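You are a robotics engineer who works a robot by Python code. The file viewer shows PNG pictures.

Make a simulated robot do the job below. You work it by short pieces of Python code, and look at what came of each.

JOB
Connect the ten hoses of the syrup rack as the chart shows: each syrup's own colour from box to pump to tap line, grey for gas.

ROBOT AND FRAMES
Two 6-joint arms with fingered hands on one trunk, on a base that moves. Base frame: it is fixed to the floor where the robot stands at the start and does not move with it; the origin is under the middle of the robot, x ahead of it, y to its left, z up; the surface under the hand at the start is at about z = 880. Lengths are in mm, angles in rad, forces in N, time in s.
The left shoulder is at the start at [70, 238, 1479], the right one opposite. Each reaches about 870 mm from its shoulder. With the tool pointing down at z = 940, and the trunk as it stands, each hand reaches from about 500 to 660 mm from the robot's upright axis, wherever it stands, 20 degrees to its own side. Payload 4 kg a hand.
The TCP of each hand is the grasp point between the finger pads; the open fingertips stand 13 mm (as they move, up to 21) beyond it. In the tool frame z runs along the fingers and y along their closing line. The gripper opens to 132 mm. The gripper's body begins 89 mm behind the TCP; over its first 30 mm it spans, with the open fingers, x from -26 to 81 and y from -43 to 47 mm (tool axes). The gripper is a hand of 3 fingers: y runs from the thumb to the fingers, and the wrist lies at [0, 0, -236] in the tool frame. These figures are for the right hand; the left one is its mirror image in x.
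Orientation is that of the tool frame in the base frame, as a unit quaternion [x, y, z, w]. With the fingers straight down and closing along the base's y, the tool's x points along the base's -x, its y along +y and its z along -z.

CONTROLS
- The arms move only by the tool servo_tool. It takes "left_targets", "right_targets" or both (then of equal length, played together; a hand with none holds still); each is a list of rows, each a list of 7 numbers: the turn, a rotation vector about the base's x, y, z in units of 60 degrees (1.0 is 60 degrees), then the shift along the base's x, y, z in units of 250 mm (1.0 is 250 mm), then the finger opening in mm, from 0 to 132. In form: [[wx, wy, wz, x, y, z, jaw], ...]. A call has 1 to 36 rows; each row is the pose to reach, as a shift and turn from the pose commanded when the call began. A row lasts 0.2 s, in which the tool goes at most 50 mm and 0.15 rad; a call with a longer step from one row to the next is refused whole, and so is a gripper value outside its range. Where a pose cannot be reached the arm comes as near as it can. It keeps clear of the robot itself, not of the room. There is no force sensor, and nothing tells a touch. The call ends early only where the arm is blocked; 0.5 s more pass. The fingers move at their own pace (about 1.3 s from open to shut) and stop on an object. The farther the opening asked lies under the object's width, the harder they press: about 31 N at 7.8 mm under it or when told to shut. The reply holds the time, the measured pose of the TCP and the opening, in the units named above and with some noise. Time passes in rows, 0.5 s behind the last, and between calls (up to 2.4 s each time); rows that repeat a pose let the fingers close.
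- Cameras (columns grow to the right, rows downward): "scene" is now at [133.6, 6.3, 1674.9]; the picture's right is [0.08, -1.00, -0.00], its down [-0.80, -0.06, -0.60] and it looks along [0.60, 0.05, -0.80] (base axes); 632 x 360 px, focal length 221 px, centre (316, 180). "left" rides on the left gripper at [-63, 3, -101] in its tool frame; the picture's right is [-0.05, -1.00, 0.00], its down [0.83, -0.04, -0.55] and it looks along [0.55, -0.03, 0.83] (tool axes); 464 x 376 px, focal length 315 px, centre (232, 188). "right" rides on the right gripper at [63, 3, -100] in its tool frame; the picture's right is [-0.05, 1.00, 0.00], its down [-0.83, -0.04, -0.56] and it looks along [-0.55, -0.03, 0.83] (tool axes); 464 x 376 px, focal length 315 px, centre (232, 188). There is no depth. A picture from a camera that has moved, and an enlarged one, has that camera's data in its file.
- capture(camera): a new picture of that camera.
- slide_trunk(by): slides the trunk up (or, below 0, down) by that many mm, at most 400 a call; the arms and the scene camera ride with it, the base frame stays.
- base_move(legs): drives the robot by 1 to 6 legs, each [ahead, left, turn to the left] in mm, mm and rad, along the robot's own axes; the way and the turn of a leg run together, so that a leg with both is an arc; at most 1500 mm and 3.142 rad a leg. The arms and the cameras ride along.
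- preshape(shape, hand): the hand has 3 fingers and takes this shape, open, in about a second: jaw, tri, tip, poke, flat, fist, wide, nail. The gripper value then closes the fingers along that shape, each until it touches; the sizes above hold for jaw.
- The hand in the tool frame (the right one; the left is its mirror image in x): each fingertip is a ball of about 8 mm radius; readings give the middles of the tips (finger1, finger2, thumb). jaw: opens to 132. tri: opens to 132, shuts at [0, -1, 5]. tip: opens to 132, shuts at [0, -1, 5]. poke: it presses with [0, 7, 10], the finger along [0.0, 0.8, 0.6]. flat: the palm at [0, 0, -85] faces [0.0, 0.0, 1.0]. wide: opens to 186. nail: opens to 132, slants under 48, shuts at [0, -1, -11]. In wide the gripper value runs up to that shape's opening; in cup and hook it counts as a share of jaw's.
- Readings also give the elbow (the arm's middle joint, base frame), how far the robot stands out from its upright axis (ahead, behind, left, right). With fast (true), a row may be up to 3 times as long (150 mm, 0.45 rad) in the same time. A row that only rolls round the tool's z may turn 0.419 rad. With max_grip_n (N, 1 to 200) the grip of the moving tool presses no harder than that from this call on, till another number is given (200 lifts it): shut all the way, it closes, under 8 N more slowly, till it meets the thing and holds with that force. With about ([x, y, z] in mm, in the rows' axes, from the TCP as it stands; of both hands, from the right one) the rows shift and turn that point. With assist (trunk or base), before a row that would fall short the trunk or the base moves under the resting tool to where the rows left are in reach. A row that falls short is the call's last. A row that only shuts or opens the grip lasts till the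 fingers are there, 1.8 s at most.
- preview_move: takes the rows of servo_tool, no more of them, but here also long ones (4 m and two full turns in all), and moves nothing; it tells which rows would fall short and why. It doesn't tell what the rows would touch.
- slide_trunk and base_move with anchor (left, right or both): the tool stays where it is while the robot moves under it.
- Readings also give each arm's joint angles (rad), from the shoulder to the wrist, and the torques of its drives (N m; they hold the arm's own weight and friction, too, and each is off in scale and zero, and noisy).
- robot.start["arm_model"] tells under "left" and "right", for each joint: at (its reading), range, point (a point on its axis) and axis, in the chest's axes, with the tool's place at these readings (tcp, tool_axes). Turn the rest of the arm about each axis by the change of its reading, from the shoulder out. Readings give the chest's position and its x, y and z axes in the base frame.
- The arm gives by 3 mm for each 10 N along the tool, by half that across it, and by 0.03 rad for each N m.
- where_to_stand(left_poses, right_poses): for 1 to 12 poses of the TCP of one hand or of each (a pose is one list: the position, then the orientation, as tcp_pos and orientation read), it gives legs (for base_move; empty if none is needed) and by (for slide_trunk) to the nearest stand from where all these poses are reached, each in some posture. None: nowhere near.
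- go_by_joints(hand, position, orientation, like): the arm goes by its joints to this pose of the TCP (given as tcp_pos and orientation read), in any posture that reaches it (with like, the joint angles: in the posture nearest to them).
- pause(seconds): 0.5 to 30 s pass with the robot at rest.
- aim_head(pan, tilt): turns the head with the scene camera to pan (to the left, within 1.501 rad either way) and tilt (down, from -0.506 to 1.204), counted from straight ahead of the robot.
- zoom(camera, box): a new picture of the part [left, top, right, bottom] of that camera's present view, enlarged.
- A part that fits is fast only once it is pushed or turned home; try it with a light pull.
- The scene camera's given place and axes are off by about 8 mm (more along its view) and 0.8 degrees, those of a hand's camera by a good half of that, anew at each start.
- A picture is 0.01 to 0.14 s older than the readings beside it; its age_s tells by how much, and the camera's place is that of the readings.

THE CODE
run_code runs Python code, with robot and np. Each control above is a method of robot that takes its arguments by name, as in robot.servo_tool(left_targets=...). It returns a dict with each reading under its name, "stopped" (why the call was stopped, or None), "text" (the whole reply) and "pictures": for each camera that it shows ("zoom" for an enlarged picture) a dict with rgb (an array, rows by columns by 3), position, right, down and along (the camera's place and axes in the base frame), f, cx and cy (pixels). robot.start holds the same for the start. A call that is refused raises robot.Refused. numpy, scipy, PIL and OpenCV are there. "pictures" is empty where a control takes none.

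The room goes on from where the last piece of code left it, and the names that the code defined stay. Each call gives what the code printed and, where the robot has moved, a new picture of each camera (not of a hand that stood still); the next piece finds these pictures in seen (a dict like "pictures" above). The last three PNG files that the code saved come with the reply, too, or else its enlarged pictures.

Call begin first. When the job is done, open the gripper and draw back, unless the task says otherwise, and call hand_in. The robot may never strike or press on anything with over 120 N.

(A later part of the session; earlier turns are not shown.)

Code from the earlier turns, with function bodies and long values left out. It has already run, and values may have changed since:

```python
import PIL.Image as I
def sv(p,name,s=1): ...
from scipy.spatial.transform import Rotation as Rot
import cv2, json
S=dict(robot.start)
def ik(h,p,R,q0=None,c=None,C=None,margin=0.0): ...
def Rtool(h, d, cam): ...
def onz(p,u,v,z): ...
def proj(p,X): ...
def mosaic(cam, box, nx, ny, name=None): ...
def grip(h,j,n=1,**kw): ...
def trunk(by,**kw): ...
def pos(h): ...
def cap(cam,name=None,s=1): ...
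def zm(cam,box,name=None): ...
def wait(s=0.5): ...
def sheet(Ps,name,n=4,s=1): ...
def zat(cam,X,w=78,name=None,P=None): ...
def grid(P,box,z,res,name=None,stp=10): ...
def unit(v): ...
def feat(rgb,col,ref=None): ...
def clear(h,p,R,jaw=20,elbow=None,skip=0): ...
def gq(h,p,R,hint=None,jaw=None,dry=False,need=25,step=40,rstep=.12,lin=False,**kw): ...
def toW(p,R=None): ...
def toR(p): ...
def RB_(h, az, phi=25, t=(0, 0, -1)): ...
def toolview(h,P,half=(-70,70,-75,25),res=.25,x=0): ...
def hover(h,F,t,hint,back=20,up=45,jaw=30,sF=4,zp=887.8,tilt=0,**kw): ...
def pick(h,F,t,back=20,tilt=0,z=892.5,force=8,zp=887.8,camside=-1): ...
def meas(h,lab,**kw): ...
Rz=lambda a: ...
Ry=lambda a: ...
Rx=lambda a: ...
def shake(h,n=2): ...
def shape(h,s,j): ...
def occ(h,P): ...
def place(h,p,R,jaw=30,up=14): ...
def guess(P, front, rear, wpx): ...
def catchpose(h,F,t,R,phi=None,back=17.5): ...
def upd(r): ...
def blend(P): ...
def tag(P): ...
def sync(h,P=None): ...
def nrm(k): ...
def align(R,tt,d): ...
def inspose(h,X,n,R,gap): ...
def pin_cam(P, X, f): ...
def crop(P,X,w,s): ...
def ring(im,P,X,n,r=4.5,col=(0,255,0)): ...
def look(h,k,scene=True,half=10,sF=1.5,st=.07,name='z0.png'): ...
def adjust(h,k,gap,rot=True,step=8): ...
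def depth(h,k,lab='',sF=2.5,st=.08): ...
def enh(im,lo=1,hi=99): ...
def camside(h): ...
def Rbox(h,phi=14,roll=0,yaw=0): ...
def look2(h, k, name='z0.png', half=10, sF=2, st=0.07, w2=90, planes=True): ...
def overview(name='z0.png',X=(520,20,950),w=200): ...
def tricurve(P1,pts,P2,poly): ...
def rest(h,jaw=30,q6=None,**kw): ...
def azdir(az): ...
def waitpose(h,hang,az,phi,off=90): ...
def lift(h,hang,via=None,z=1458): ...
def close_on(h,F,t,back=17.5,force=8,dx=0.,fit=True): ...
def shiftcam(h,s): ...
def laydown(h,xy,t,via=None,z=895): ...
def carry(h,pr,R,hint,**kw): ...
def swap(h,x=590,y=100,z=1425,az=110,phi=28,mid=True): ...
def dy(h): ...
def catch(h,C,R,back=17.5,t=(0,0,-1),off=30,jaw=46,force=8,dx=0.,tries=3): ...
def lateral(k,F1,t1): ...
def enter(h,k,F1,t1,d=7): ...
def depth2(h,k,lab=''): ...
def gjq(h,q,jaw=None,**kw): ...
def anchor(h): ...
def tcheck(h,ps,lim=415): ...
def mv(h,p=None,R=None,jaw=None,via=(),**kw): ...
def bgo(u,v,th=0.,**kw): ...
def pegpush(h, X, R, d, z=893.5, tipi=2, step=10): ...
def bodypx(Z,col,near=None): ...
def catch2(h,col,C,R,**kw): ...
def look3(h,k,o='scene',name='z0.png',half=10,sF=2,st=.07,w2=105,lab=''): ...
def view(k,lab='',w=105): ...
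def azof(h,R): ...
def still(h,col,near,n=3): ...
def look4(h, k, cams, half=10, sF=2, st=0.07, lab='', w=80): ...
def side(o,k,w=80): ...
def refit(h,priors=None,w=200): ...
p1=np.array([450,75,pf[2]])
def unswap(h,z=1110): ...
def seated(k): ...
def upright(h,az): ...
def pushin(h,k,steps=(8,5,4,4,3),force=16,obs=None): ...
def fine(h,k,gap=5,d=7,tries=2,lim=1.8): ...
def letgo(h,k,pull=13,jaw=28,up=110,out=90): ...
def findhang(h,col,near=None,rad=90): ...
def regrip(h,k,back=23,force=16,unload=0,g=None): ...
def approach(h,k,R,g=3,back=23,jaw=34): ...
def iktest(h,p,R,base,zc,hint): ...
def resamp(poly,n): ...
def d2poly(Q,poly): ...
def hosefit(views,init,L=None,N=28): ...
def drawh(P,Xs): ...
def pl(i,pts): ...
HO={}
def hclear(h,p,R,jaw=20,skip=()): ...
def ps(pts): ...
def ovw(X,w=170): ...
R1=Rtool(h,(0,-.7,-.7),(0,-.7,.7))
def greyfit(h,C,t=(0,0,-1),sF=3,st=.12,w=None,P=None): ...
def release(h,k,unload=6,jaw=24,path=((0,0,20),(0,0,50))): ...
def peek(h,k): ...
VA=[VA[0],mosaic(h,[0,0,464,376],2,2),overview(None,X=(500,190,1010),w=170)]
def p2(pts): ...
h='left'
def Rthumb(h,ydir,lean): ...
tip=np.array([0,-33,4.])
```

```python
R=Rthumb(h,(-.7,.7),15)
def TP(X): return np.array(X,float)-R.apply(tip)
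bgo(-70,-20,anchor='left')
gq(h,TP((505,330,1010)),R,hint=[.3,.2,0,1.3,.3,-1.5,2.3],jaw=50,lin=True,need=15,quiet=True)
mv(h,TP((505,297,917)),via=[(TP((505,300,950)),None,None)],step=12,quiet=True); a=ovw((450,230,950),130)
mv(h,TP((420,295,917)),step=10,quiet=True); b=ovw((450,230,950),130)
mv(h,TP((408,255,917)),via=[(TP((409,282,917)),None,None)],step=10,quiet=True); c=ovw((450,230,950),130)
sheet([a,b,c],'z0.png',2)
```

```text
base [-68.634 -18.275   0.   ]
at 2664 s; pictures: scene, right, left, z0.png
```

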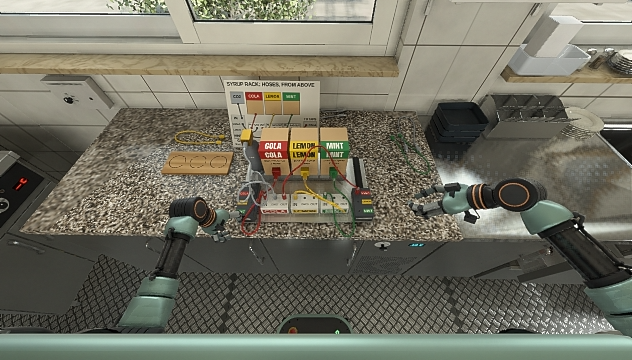

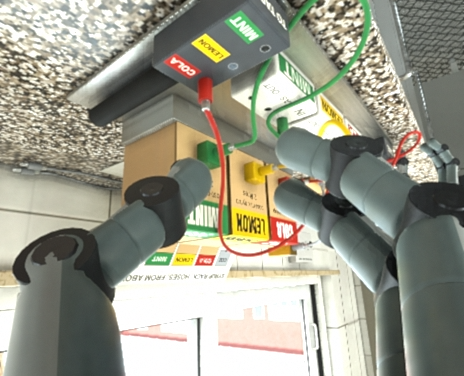

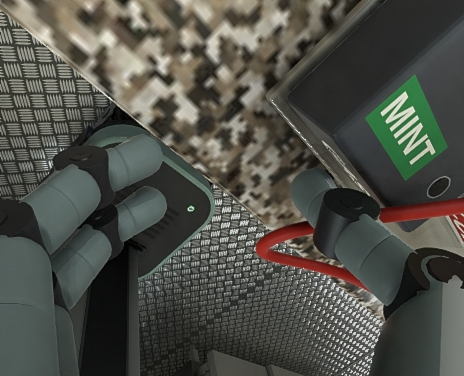

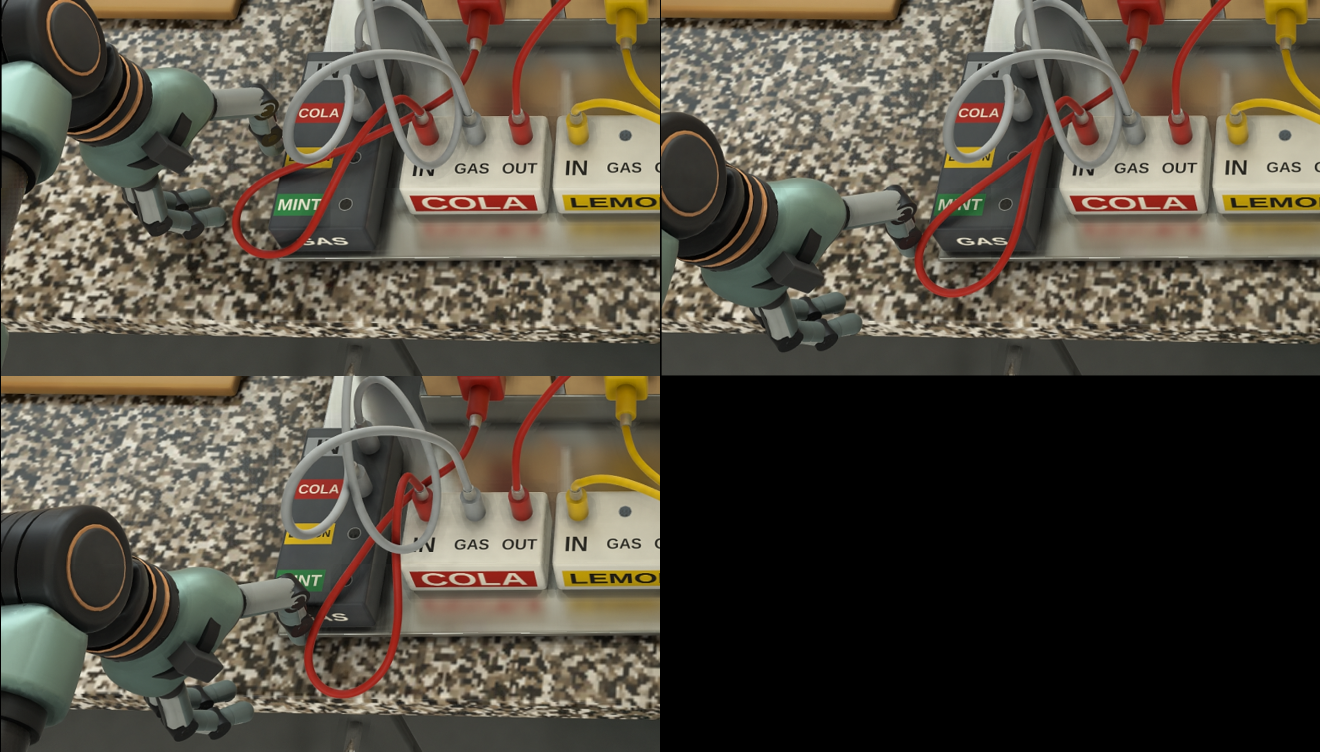

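```python
mv(h,TP((408,175,917)),step=10,quiet=True); a=ovw((450,200,950),130); wait(1.5)
mv(h,TP((395,270,925)),via=[(TP((402,200,917)),None,None)],step=12,quiet=True); wait(1); b=ovw((450,200,950),130)
sheet([a,b],'z0.png',2)
```

```text
at 2671 s; pictures: scene, left, z0.png
```

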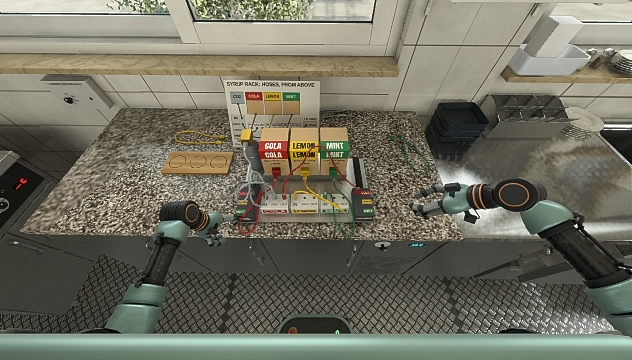

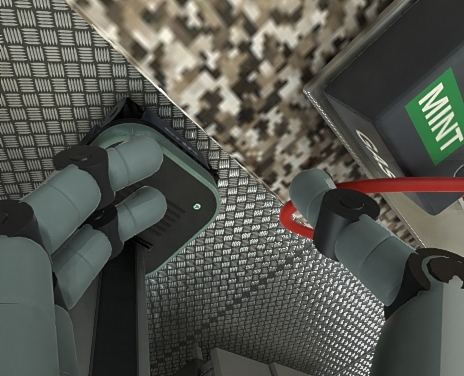

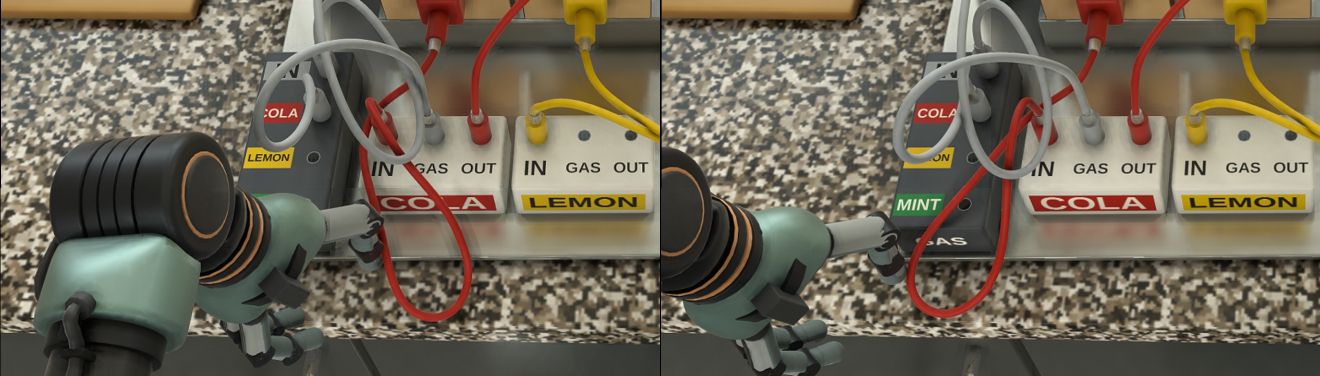

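```python
mv(h,TP((385,350,935)),step=12,quiet=True); mv(h,TP((400,380,1030)),step=25,quiet=True); wait(1); b=ovw((450,200,950),130)
I.fromarray(b).save('z0.png')
```

```text
at 2675 s; pictures: scene, left, z0.png
```

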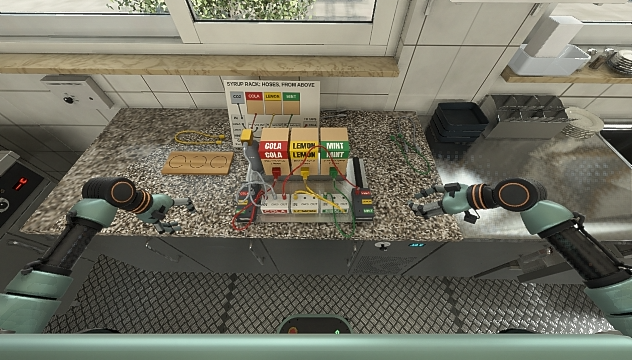

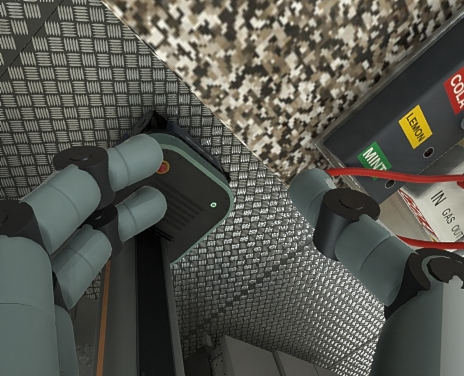

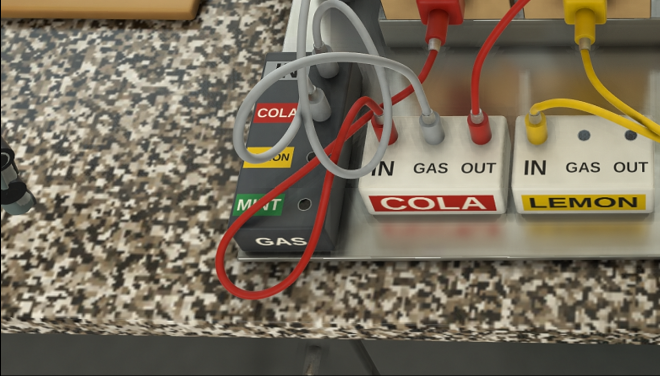

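```python
bgo(-70,-80,anchor='left')
R=Rthumb(h,(-.85,.5),22)
mv(h,TP((430,325,935)),R,via=[(TP((430,335,980)),R,None)],step=20,quiet=True)
mv(h,TP((406,200,926)),via=[(TP((425,300,926)),None,None),(TP((406,280,926)),None,None)],step=12,quiet=True); a=ovw((450,160,950),150)
print(hclear(h,TP((420,90,926)),R,50,skip=('rC',)),hclear(h,TP((406,160,926)),R,50,skip=('rC',)),clear(h,TP((420,90,926)),R,50))
mv(h,TP((422,95,926)),via=[(TP((408,150,926)),None,None)],step=12,quiet=True); b=ovw((450,160,950),150)
sheet([a,b],'z0.png',2)
```

```text
base [-74.658 -78.808  -0.001] 
{} {} (12.3, 'counter', 0)
at 2685 s; pictures: scene, right, left, z0.png
```

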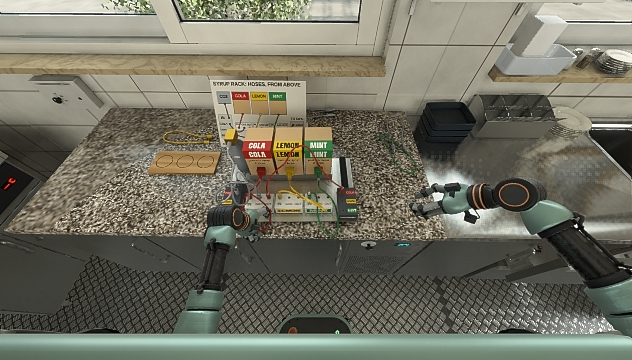

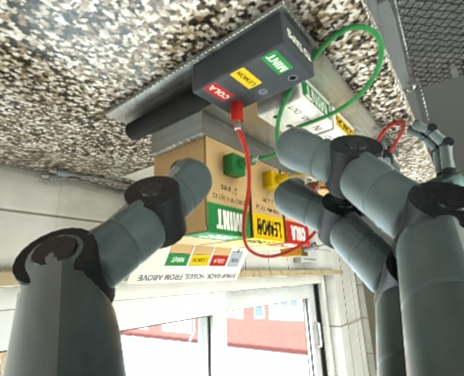

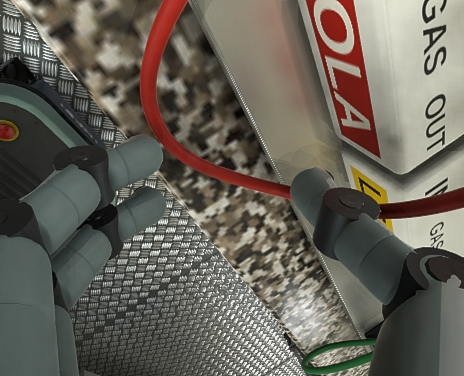

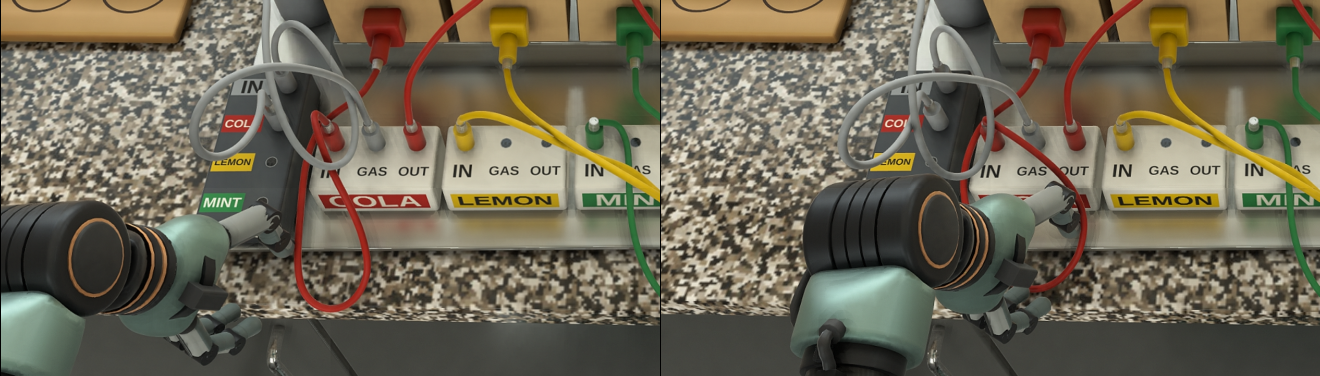

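```python
wait(3)
mv(h,TP((412,130,930)),step=8,quiet=True)
mv(h,TP((385,150,985)),step=12,quiet=True); a=ovw((450,160,950),150)
mv(h,TP((370,330,1000)),via=[(TP((360,200,995)),None,None)],step=25,quiet=True); wait(1); b=ovw((450,160,950),150)
sheet([a,b],'z0.png',2)
```

```text
at 2695 s; pictures: scene, left, z0.png
```

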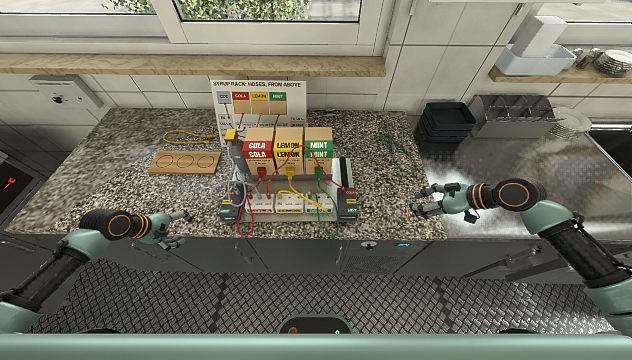

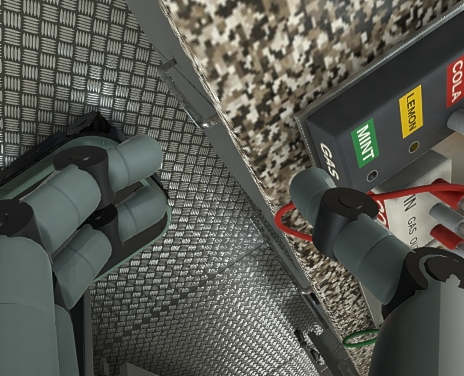

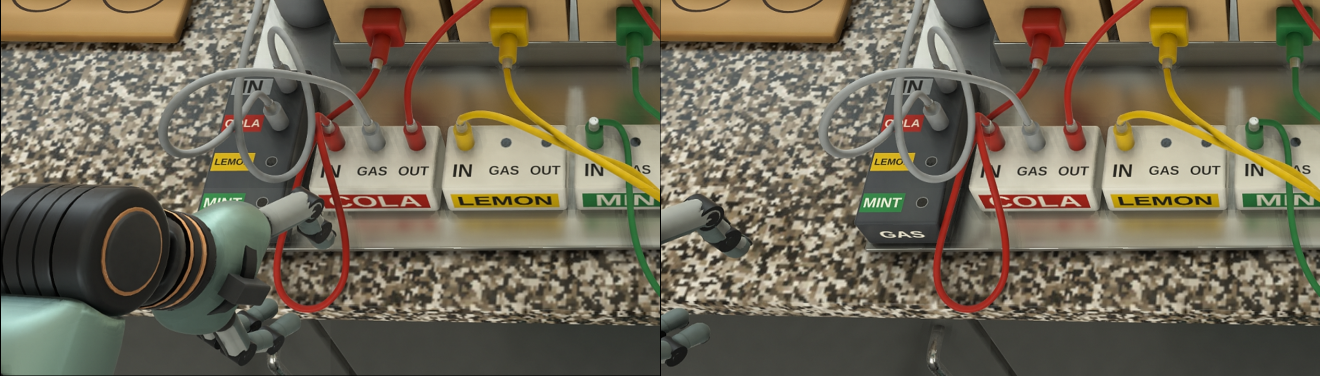

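```python
mv(h,TP((370,380,1090)),step=30,quiet=True)
bgo(-250,-80)
Rr=Rtool(h,(.35,-.1,-.93),(1,0,.3))
p1,R1=toW([420,330,1050],Rr); gq(h,p1,R1,hint=[.1,.1,0,1.8,0,-1.5,1.57],jaw=132,lin=True,quiet=True); B1=cap(h)
Rr=Rtool(h,(.3,-.25,-.93),(1,0,.3))
p1,R1=toW([330,500,1050],Rr); gq(h,p1,R1,hint=[-.1,.4,0,1.8,0,-1.5,1.57],jaw=132,lin=True,quiet=True); B2=cap(h)
sheet([B1,B2],'z0.png',2,2)
```

```text
Traceback (most recent call last):
  File "code335", line 1, in <module>
    mv(h,TP((370,380,1090)),step=30,quiet=True)
    ~~^^^^^^^^^^^^^^^^^^^^^^^^^^^^^^^^^^^^^^^^^
  File "code125", line 14, in mv
    tcheck(h,[np.array(w[0],float) for w in list(via)+[(p,)] if w[0] is not None]+[pos(h)]); return _mv0(h,p,R,jaw,via=via,**kw)
                                                                                                    ~~~~^^^^^^^^^^^^^^^^^^^^^^^^
  File "code19", line 38, in mv
    if 'every row is in reach' not in t: raise Short(t.split('\n')[0])
                                         ^^^^^^^^^^^^^^^^^^^^^^^^^^^^^
Short: left hand would fall short: row 3, 4 (row 3: the arm can't take that pose from this posture; short by 14.0 mm and 0.0 rad; the last pose is in reach with the trunk moved by -450.0 mm; with assist the robot looks for a place from which the rows are in reach)
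at 2695 s; pictures: scene
```

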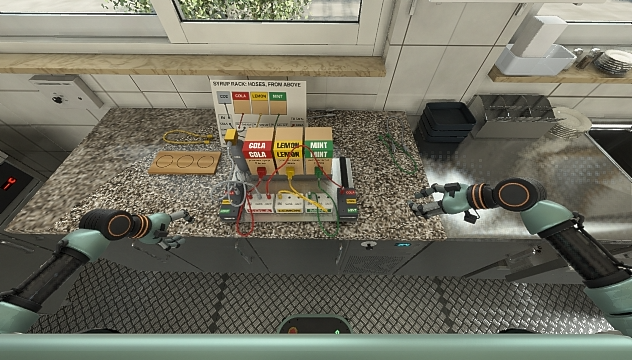

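```python
bgo(-220,-80)
Rr=Rtool(h,(.2,0,-1),(1,0,.3))
p1,R1=toW([420,330,1020],Rr); gq(h,p1,R1,hint=[.1,.1,0,1.8,0,-1.5,1.57],jaw=132,lin=True,quiet=True); B1=cap(h)
Rr=Rtool(h,(.1,-.3,-1),(1,0,.3))
p1,R1=toW([280,520,1000],Rr); gq(h,p1,R1,hint=[-.1,.4,0,1.8,0,-1.5,1.57],jaw=132,lin=True,quiet=True); B2=cap(h)
sheet([B1,B2],'z0.png',2,2)
```

```text
base [-216.336  -85.224    0.   ] 
Traceback (most recent call last):
  File "code336", line 5, in <module>
    p1,R1=toW([280,520,1000],Rr); gq(h,p1,R1,hint=[-.1,.4,0,1.8,0,-1.5,1.57],jaw=132,lin=True,quiet=True); B2=cap(h)
                                  ~~^^^^^^^^^^^^^^^^^^^^^^^^^^^^^^^^^^^^^^^^^^^^^^^^^^^^^^^^^^^^^^^^^^^^^
  File "code31", line 35, in gq
    if e>1: raise Short('no ik %s %.1f'%(q1,e))
            ^^^^^^^^^^^^^^^^^^^^^^^^^^^^^^^^^^^
Short: no ik [-0.907  1.571  0.     1.546  2.124 -0.714  1.042] 23.5
at 2700 s; pictures: scene, right, left
```

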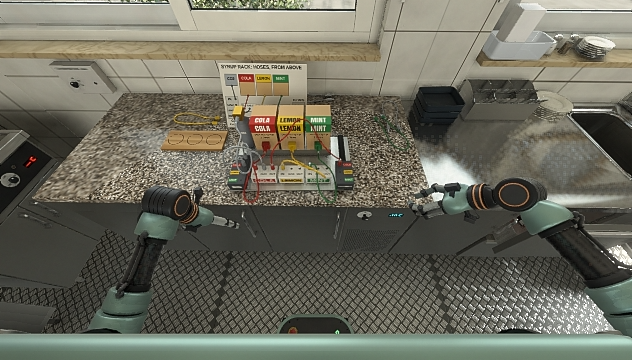

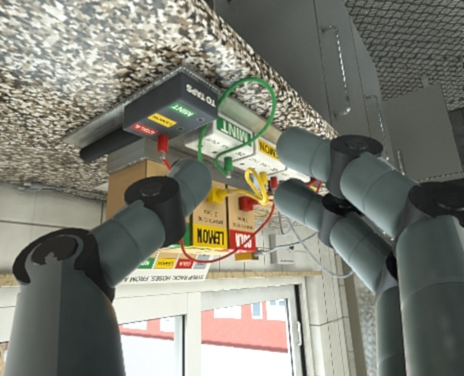

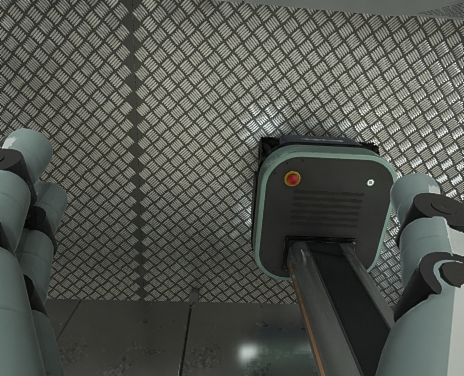

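```python
mv(h,toW([430,480,1000]),step=40,quiet=True); B2=cap(h)
Z1=zm(h,[230,100,464,290]); sheet([B1,B2],'z0.png',2,2)
for z in (0,100,200,300):
    print(z,[np.round(toR(onz(B1,u,v,z))[:2]).tolist() for u,v in ((259,138),(380,143),(251,245),(268,152),(378,160),(258,265))])
```

```text
0 [[210.0, 206.0], [216.0, -241.0], [-246.0, 198.0], [159.0, 168.0], [151.0, -249.0], [-344.0, 159.0]]
100 [[233.0, 217.0], [239.0, -190.0], [-182.0, 209.0], [186.0, 182.0], [180.0, -197.0], [-272.0, 174.0]]
200 [[255.0, 228.0], [261.0, -140.0], [-119.0, 221.0], [214.0, 197.0], [208.0, -146.0], [-200.0, 190.0]]
300 [[278.0, 239.0], [283.0, -89.0], [-56.0, 233.0], [241.0, 211.0], [236.0, -95.0], [-128.0, 205.0]]
at 2701 s; pictures: scene, left, z0.png
```

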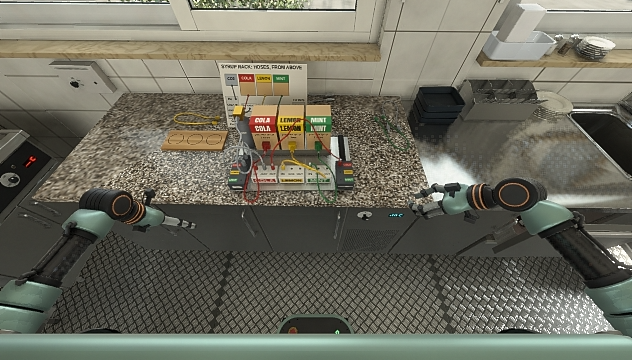

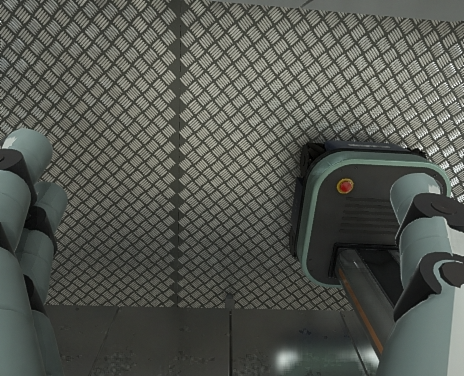

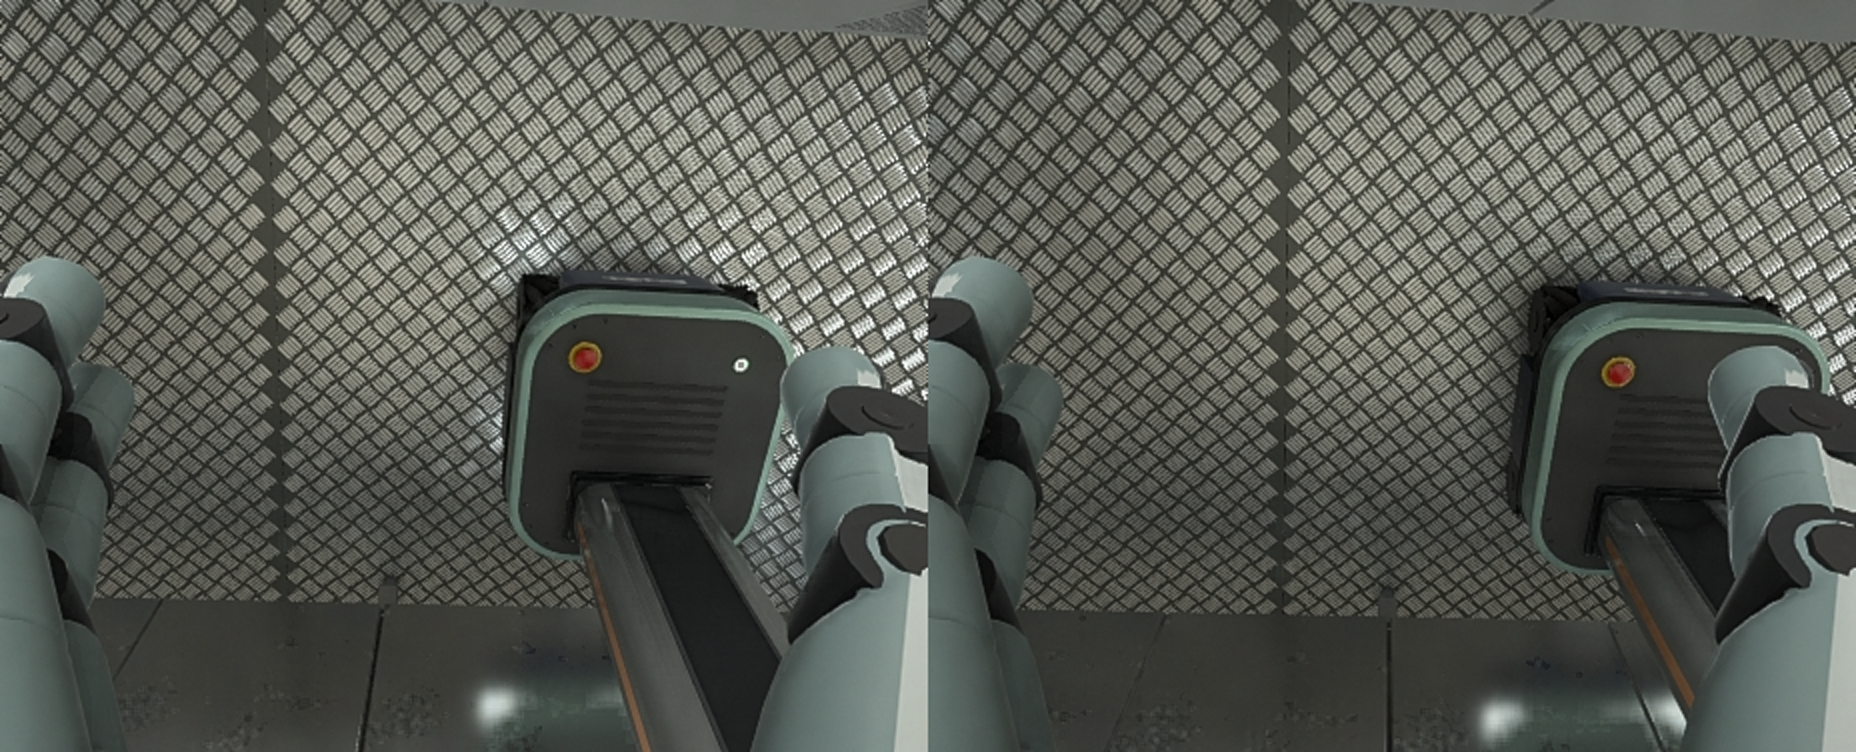

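```python
rest('left',quiet=True); rest('right',quiet=True)
def basegap(u,v,th):
    c=np.array([[245,120],[228,218],[-235,218],[-262,120]]); c=np.vstack([c,c*[1,-1]]); W_=Rot.from_euler('z',th).apply(np.c_[c,np.zeros(8)])[:,:2]+[u,v]
    return round(380-W_[:,0].max()),round(W_[:,0].min()),round(W_[:,1].min())
bgo(60,-300)
P=cap('scene'); u,v=proj(P,[820,-450,885]); 
M=mosaic('scene',[u-80,v-45,u+80,v+46],2,2)
grid(M,[600,1120,-620,-300],886,.5,'z1.png',stp=50); None
```

```text
base [  57.304 -296.337    0.002]
at 2711 s; pictures: scene, right, left, z1.png
```

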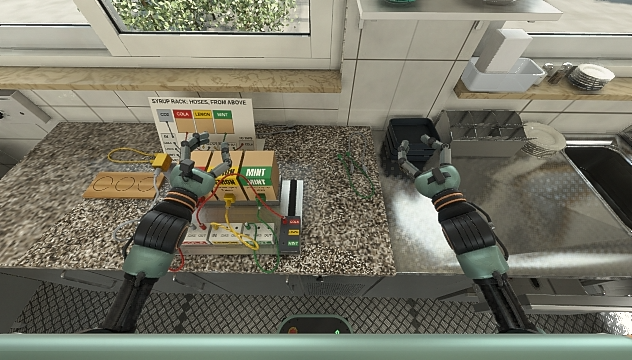

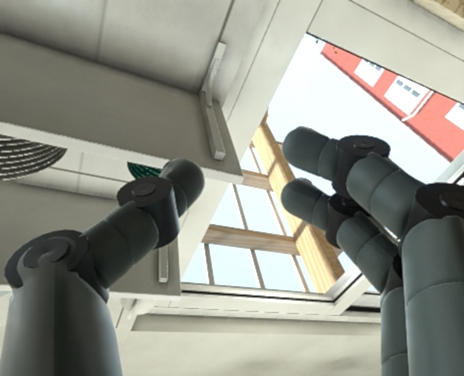

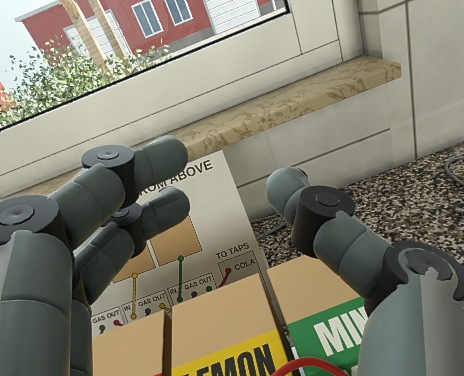

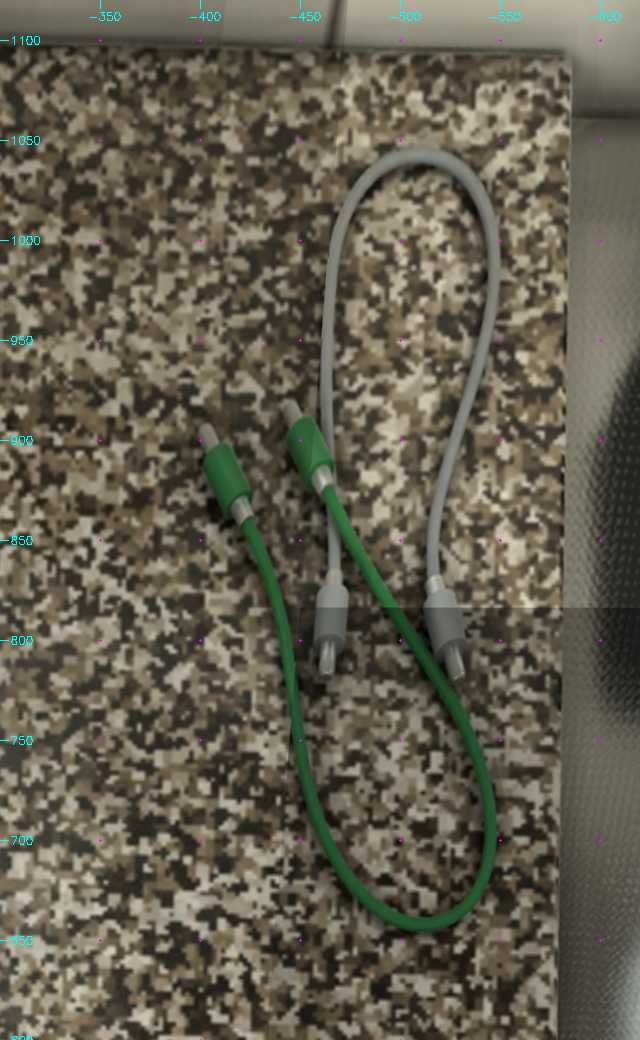

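```python
h='right'; trunk(-70); shape(h,'nail',26)
R=Rtool(h,(0,0,-1),(0,1,0)); X=np.array([659,-511,883.])
p=np.r_[X[:2],877]
gq(h,p+[0,0,45],R,hint=[.7,0,0,1,0,-1.6,0],jaw=26,need=15)
P=sync(h); Z=zat(h,X,200,P=P); m=feat(Z['rgb'],'green')>.5
uv=proj(Z,X); ys,xs=np.nonzero(m); kk=(abs(ys-uv[1])<6)&(abs(xs-uv[0])<90); Xh=onz(Z,xs[kk].mean()+.5,ys[kk].mean()+.5,883); print(Xh)
sv(Z,'z0.png')
```

```text
chest [106.2, -283.3, 1412.3] None
right [ 656.636 -510.69   922.4  ] q [ 0.627 -0.042  0.     1.005 -0.035 -1.632  0.023] gap 26.2
[ 660.262 -511.074  883.   ]
at 2722 s; pictures: scene, right, left, z0.png
```

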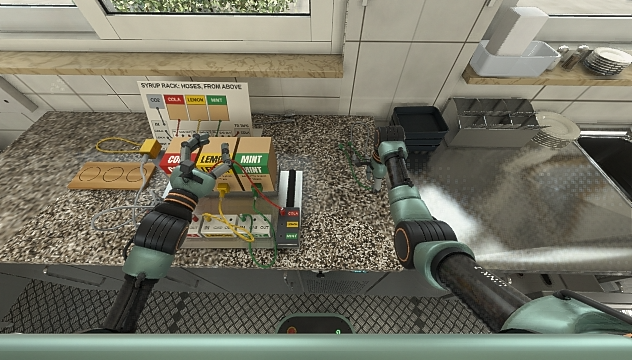

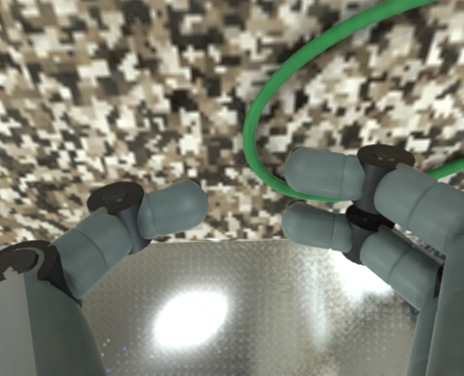

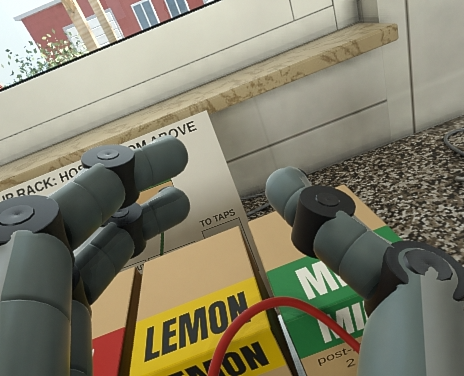

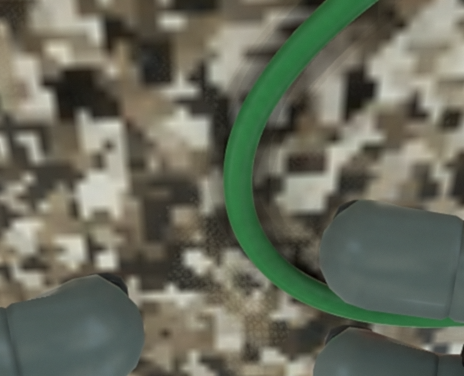

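```python
p=np.r_[Xh[0]+1,Xh[1],877]
mv(h,p,R,via=[(p+[0,0,10],R,None)],step=10)
grip(h,0,n=5,max_grip_n=5); print(S[h+'_finger_gap'],S[h+'_fingertips']); a=cap(h)['rgb']
mv(h,p+[-3,0,40],step=8); print(S[h+'_finger_gap'],S[h+'_fingertips'])
sheet([a,cap(h)['rgb']],'z0.png',2)
```

```text
right [ 662.325 -511.84   878.2  ] q [ 0.677 -0.038  0.     0.78  -0.031 -1.457  0.028] gap 26.3
0.1 [[12.6, 4.9, -11.1], [-11.7, 6.4, -10.5], [0.3, -11.5, -11.0]]
right [ 658.79 -511.15  915.  ] q [ 0.634 -0.042  0.     0.972 -0.035 -1.606  0.031] gap 0.1
0.1 [[12.0, 4.6, -9.8], [-11.7, 6.4, -10.5], [-0.3, -10.5, -11.6]]
at 2727 s; pictures: scene, right, z0.png
```

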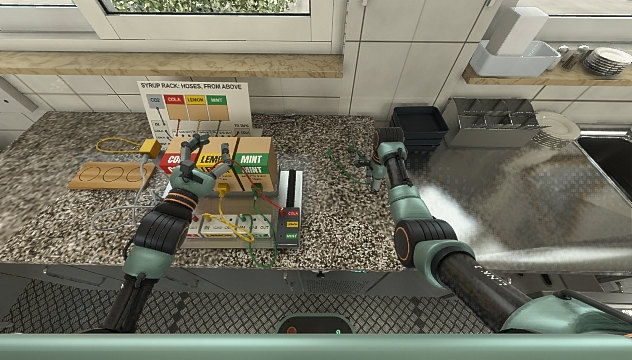

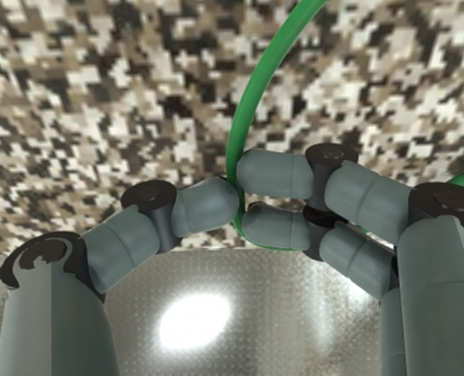

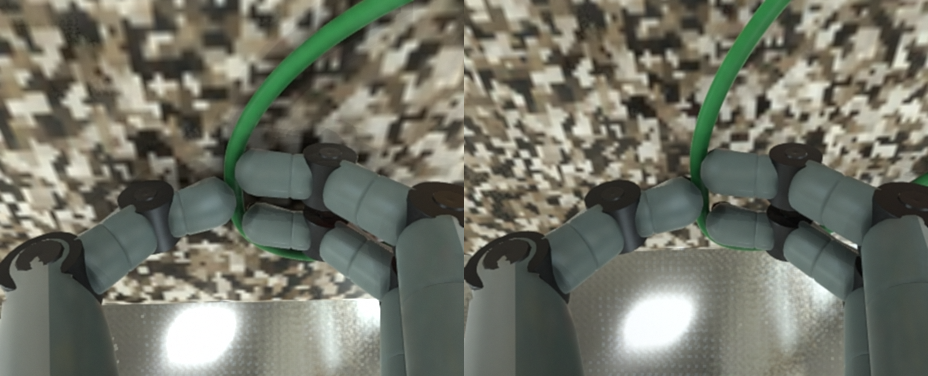

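```python
mv(h,[660,-512,1000],step=14,quiet=True); a=ovw((780,-480,920),170)
trunk(69); 
Rl=Rtool(h,(.5,0,-.85),(0,1,0))
mv(h,[690,-515,1130],Rl,step=14,quiet=True); b=ovw((780,-480,950),170)
mv(h,[680,-525,1190],Rtool(h,(.7,0,-.7),(0,1,0)),step=14,quiet=True); c=ovw((780,-480,950),170)
sheet([a,b,c],'z0.png',2); print(S[h+'_fingertips'])
```

```text
chest [107.1, -281.9, 1479.9] None
[[12.0, 6.2, -10.4], [-12.2, 6.2, -10.7], [0.2, -11.0, -12.4]]
at 2740 s; pictures: scene, right, left, z0.png
```

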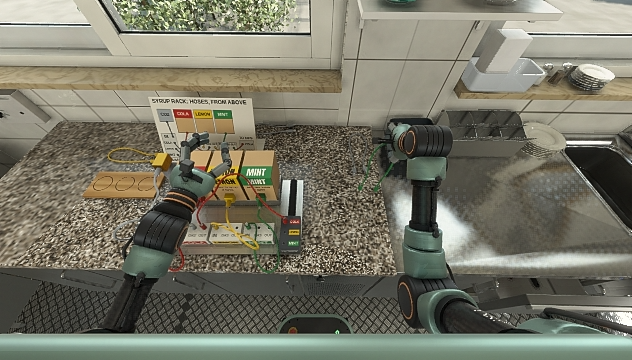

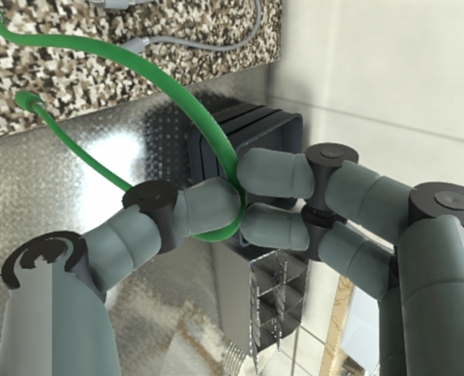

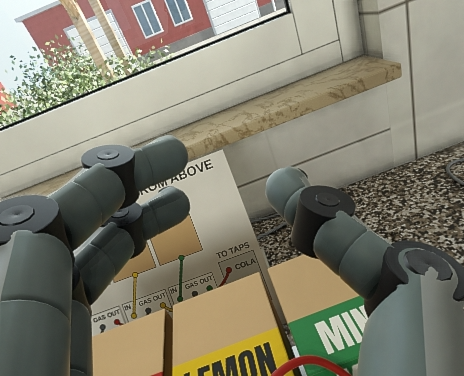

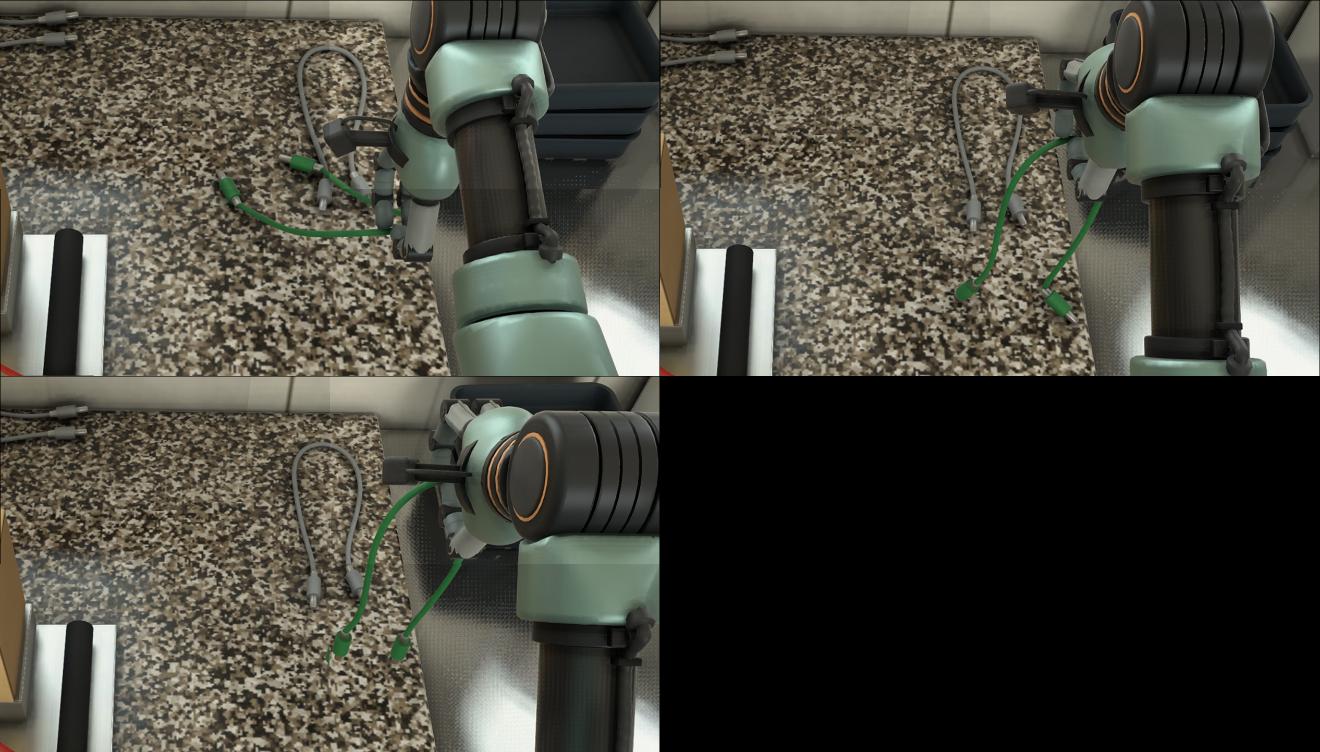

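```python
mv(h,[600,-520,1200],step=15,quiet=True)
bgo(-50,-130,0)
print(pos(h))
R2=Rtool(h,(.45,.15,-.88),(-1,0,0))
gq(h,[500,-365,1185],R2,hint=[.2,0,0,1.9,0,-1.8,-1.57],lin=True,step=15,rstep=.08,need=10); wait(1.5); a=ovw((480,-400,980),200)
R3=Rtool(h,(.1,0,-1),(-1,0,0))
mv(h,[490,-545,960],R3,via=[([498,-375,1130],R2,None),([495,-440,1060],None,None)],step=14,quiet=True); b=ovw((480,-400,930),200)
sheet([a,b],'z0.png',2)
```

```text
base [ -53.115 -127.812   -0.003] 
[ 492.641 -351.593 1202.6  ]
right [ 500.386 -366.568 1183.7  ] q [ 0.326  0.185  0.     2.039  0.347 -1.864 -1.361] gap 0.1
at 2764 s; pictures: scene, right, left, z0.png
```

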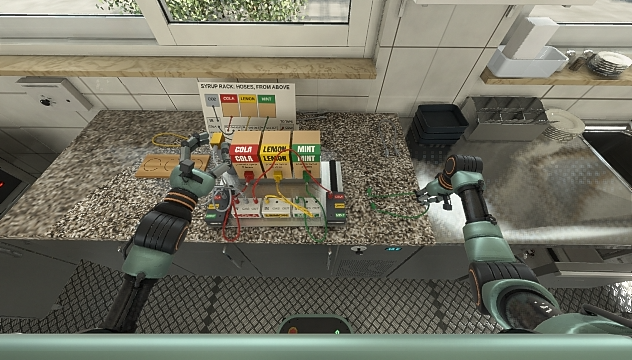

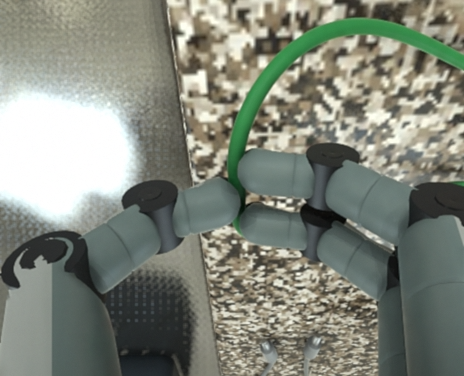

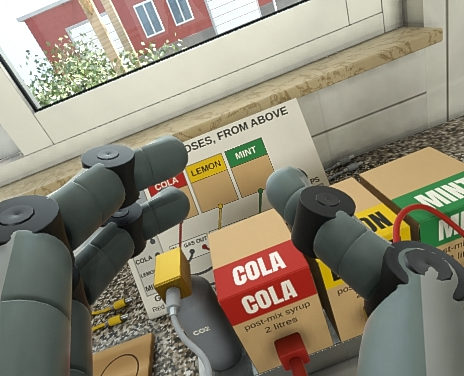

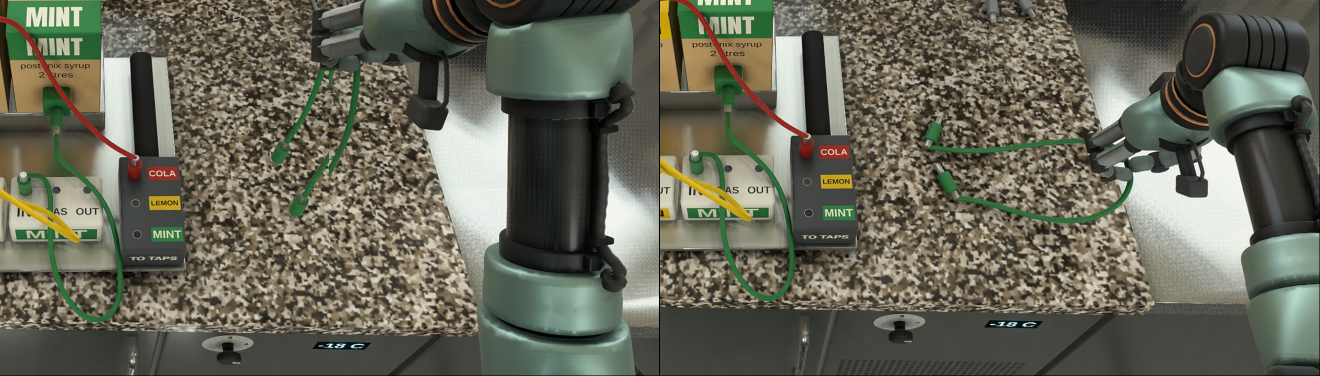

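```python
mv(h,[495,-555,884],Rtool(h,(0,0,-1),(-1,0,0)),step=10,quiet=True)
grip(h,40,2,max_grip_n=10); mv(h,pos(h)+[0,0,90],step=15,quiet=True); a=ovw((520,-420,900),200)
rest(h,quiet=True)
I.fromarray(a).save('z0.png')
for b in ((60,-600,-.6),(70,-560,-.8),(80,-500,-1.0)):
    print(b,basegap(*b))
    for X in ((930,-462),(900,-520)):
        p,R=np.r_[X,877],Rtool('left',(0,0,-1),(-1,0,0))
        print('  ',X,[iktest('left',p,R,b,zc,[.5,.5,0,.8,0,-1.5,-1])[:2] for zc in (1380,1280)])
```

```text
(60, -600, -0.6) (9, -257, -909)
   (930, -462) [(array([ 0.99,  0.52,  0.  ,  0.19,  0.28, -1.04, -1.51]), np.float64(61.8)), (array([ 1.16,  0.55,  0.  ,  0.19,  0.21, -1.26, -1.52]), np.float64(38.9))]
   (900, -520) [(array([ 1.01,  0.44,  0.  ,  0.19,  0.24, -1.09, -1.42]), np.float64(45.0)), (array([ 1.17,  0.46,  0.  ,  0.19,  0.17, -1.32, -1.43]), np.float64(22.3))]
(70, -560, -0.8) (-5, -250, -875)
   (930, -462) [(array([ 0.9 ,  0.69,  0.  ,  0.19,  0.43, -1.11, -1.5 ]), np.float64(37.3)), (array([ 1.09,  0.74,  0.  ,  0.19,  0.32, -1.34, -1.51]), np.float64(14.6))]
   (900, -520) [(array([ 0.94,  0.61,  0.  ,  0.19,  0.36, -1.16, -1.41]), np.float64(21.0)), (array([ 1.01,  0.66,  0.  ,  0.37,  0.33, -1.48, -1.38]), np.float64(0.0))]
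(80, -500, -1.0) (-7, -230, -810)
   (930, -462) [(array([ 0.78,  0.84,  0.  ,  0.19,  0.59, -1.16, -1.46]), np.float64(19.4)), (array([ 0.78,  0.93,  0.  ,  0.44,  0.61, -1.48, -1.39]), np.float64(0.0))]
   (900, -520) [(array([ 0.84,  0.75,  0.  ,  0.19,  0.5 , -1.21, -1.37]), np.float64(4.4)), (array([ 0.59,  0.89,  0.  ,  0.78,  0.7 , -1.59, -1.16]), np.float64(0.0))]
at 2773 s; pictures: scene, right, z0.png
```

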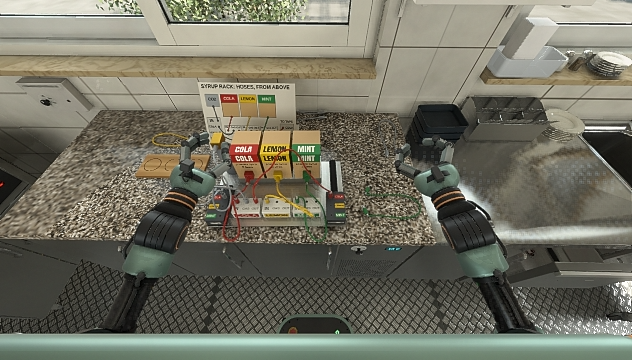

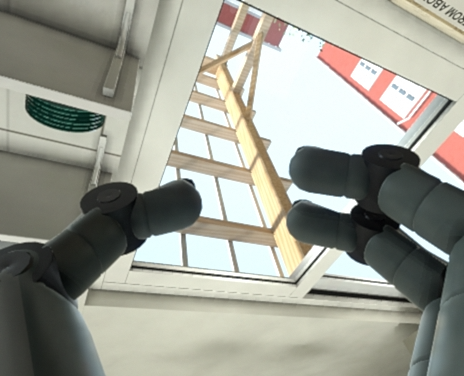

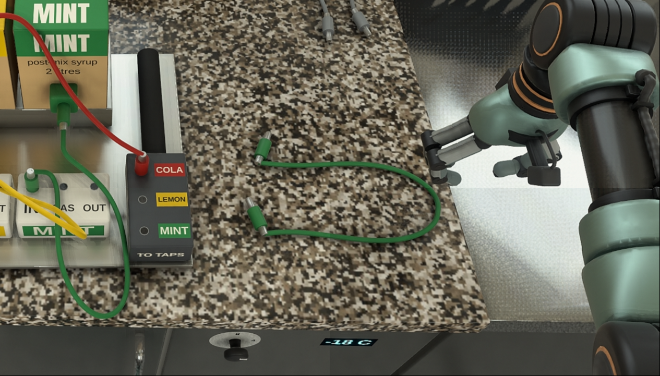

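```python
h='left'
if S[h+'_shape']!='jaw': shape(h,'jaw',120)
bgo(-190,-260)
gq(h,[290,-40,1030],RB_(h,180,55),hint=[.1,0,0,1.9,0,-1.2,-1.57],jaw=125,lin=True,quiet=True)
VA=[mosaic(h,[0,0,464,376],2,2)]
mv(h,[290,-40,1060],step=30,quiet=True)
rest(h,quiet=True)
bgo(-20,-100)
VA+=[None,overview(None,X=(490,-50,980),w=170)]
I.fromarray(cv2.resize(VA[0]['rgb'],(928,752))).save('z0.png'); sv(VA[2],'z1.png')
```

```text
base [-186.554 -260.699    0.003] 
base [-18.596 -95.847  -0.004]
at 2787 s; pictures: scene, right, left, z0.png, z1.png
```

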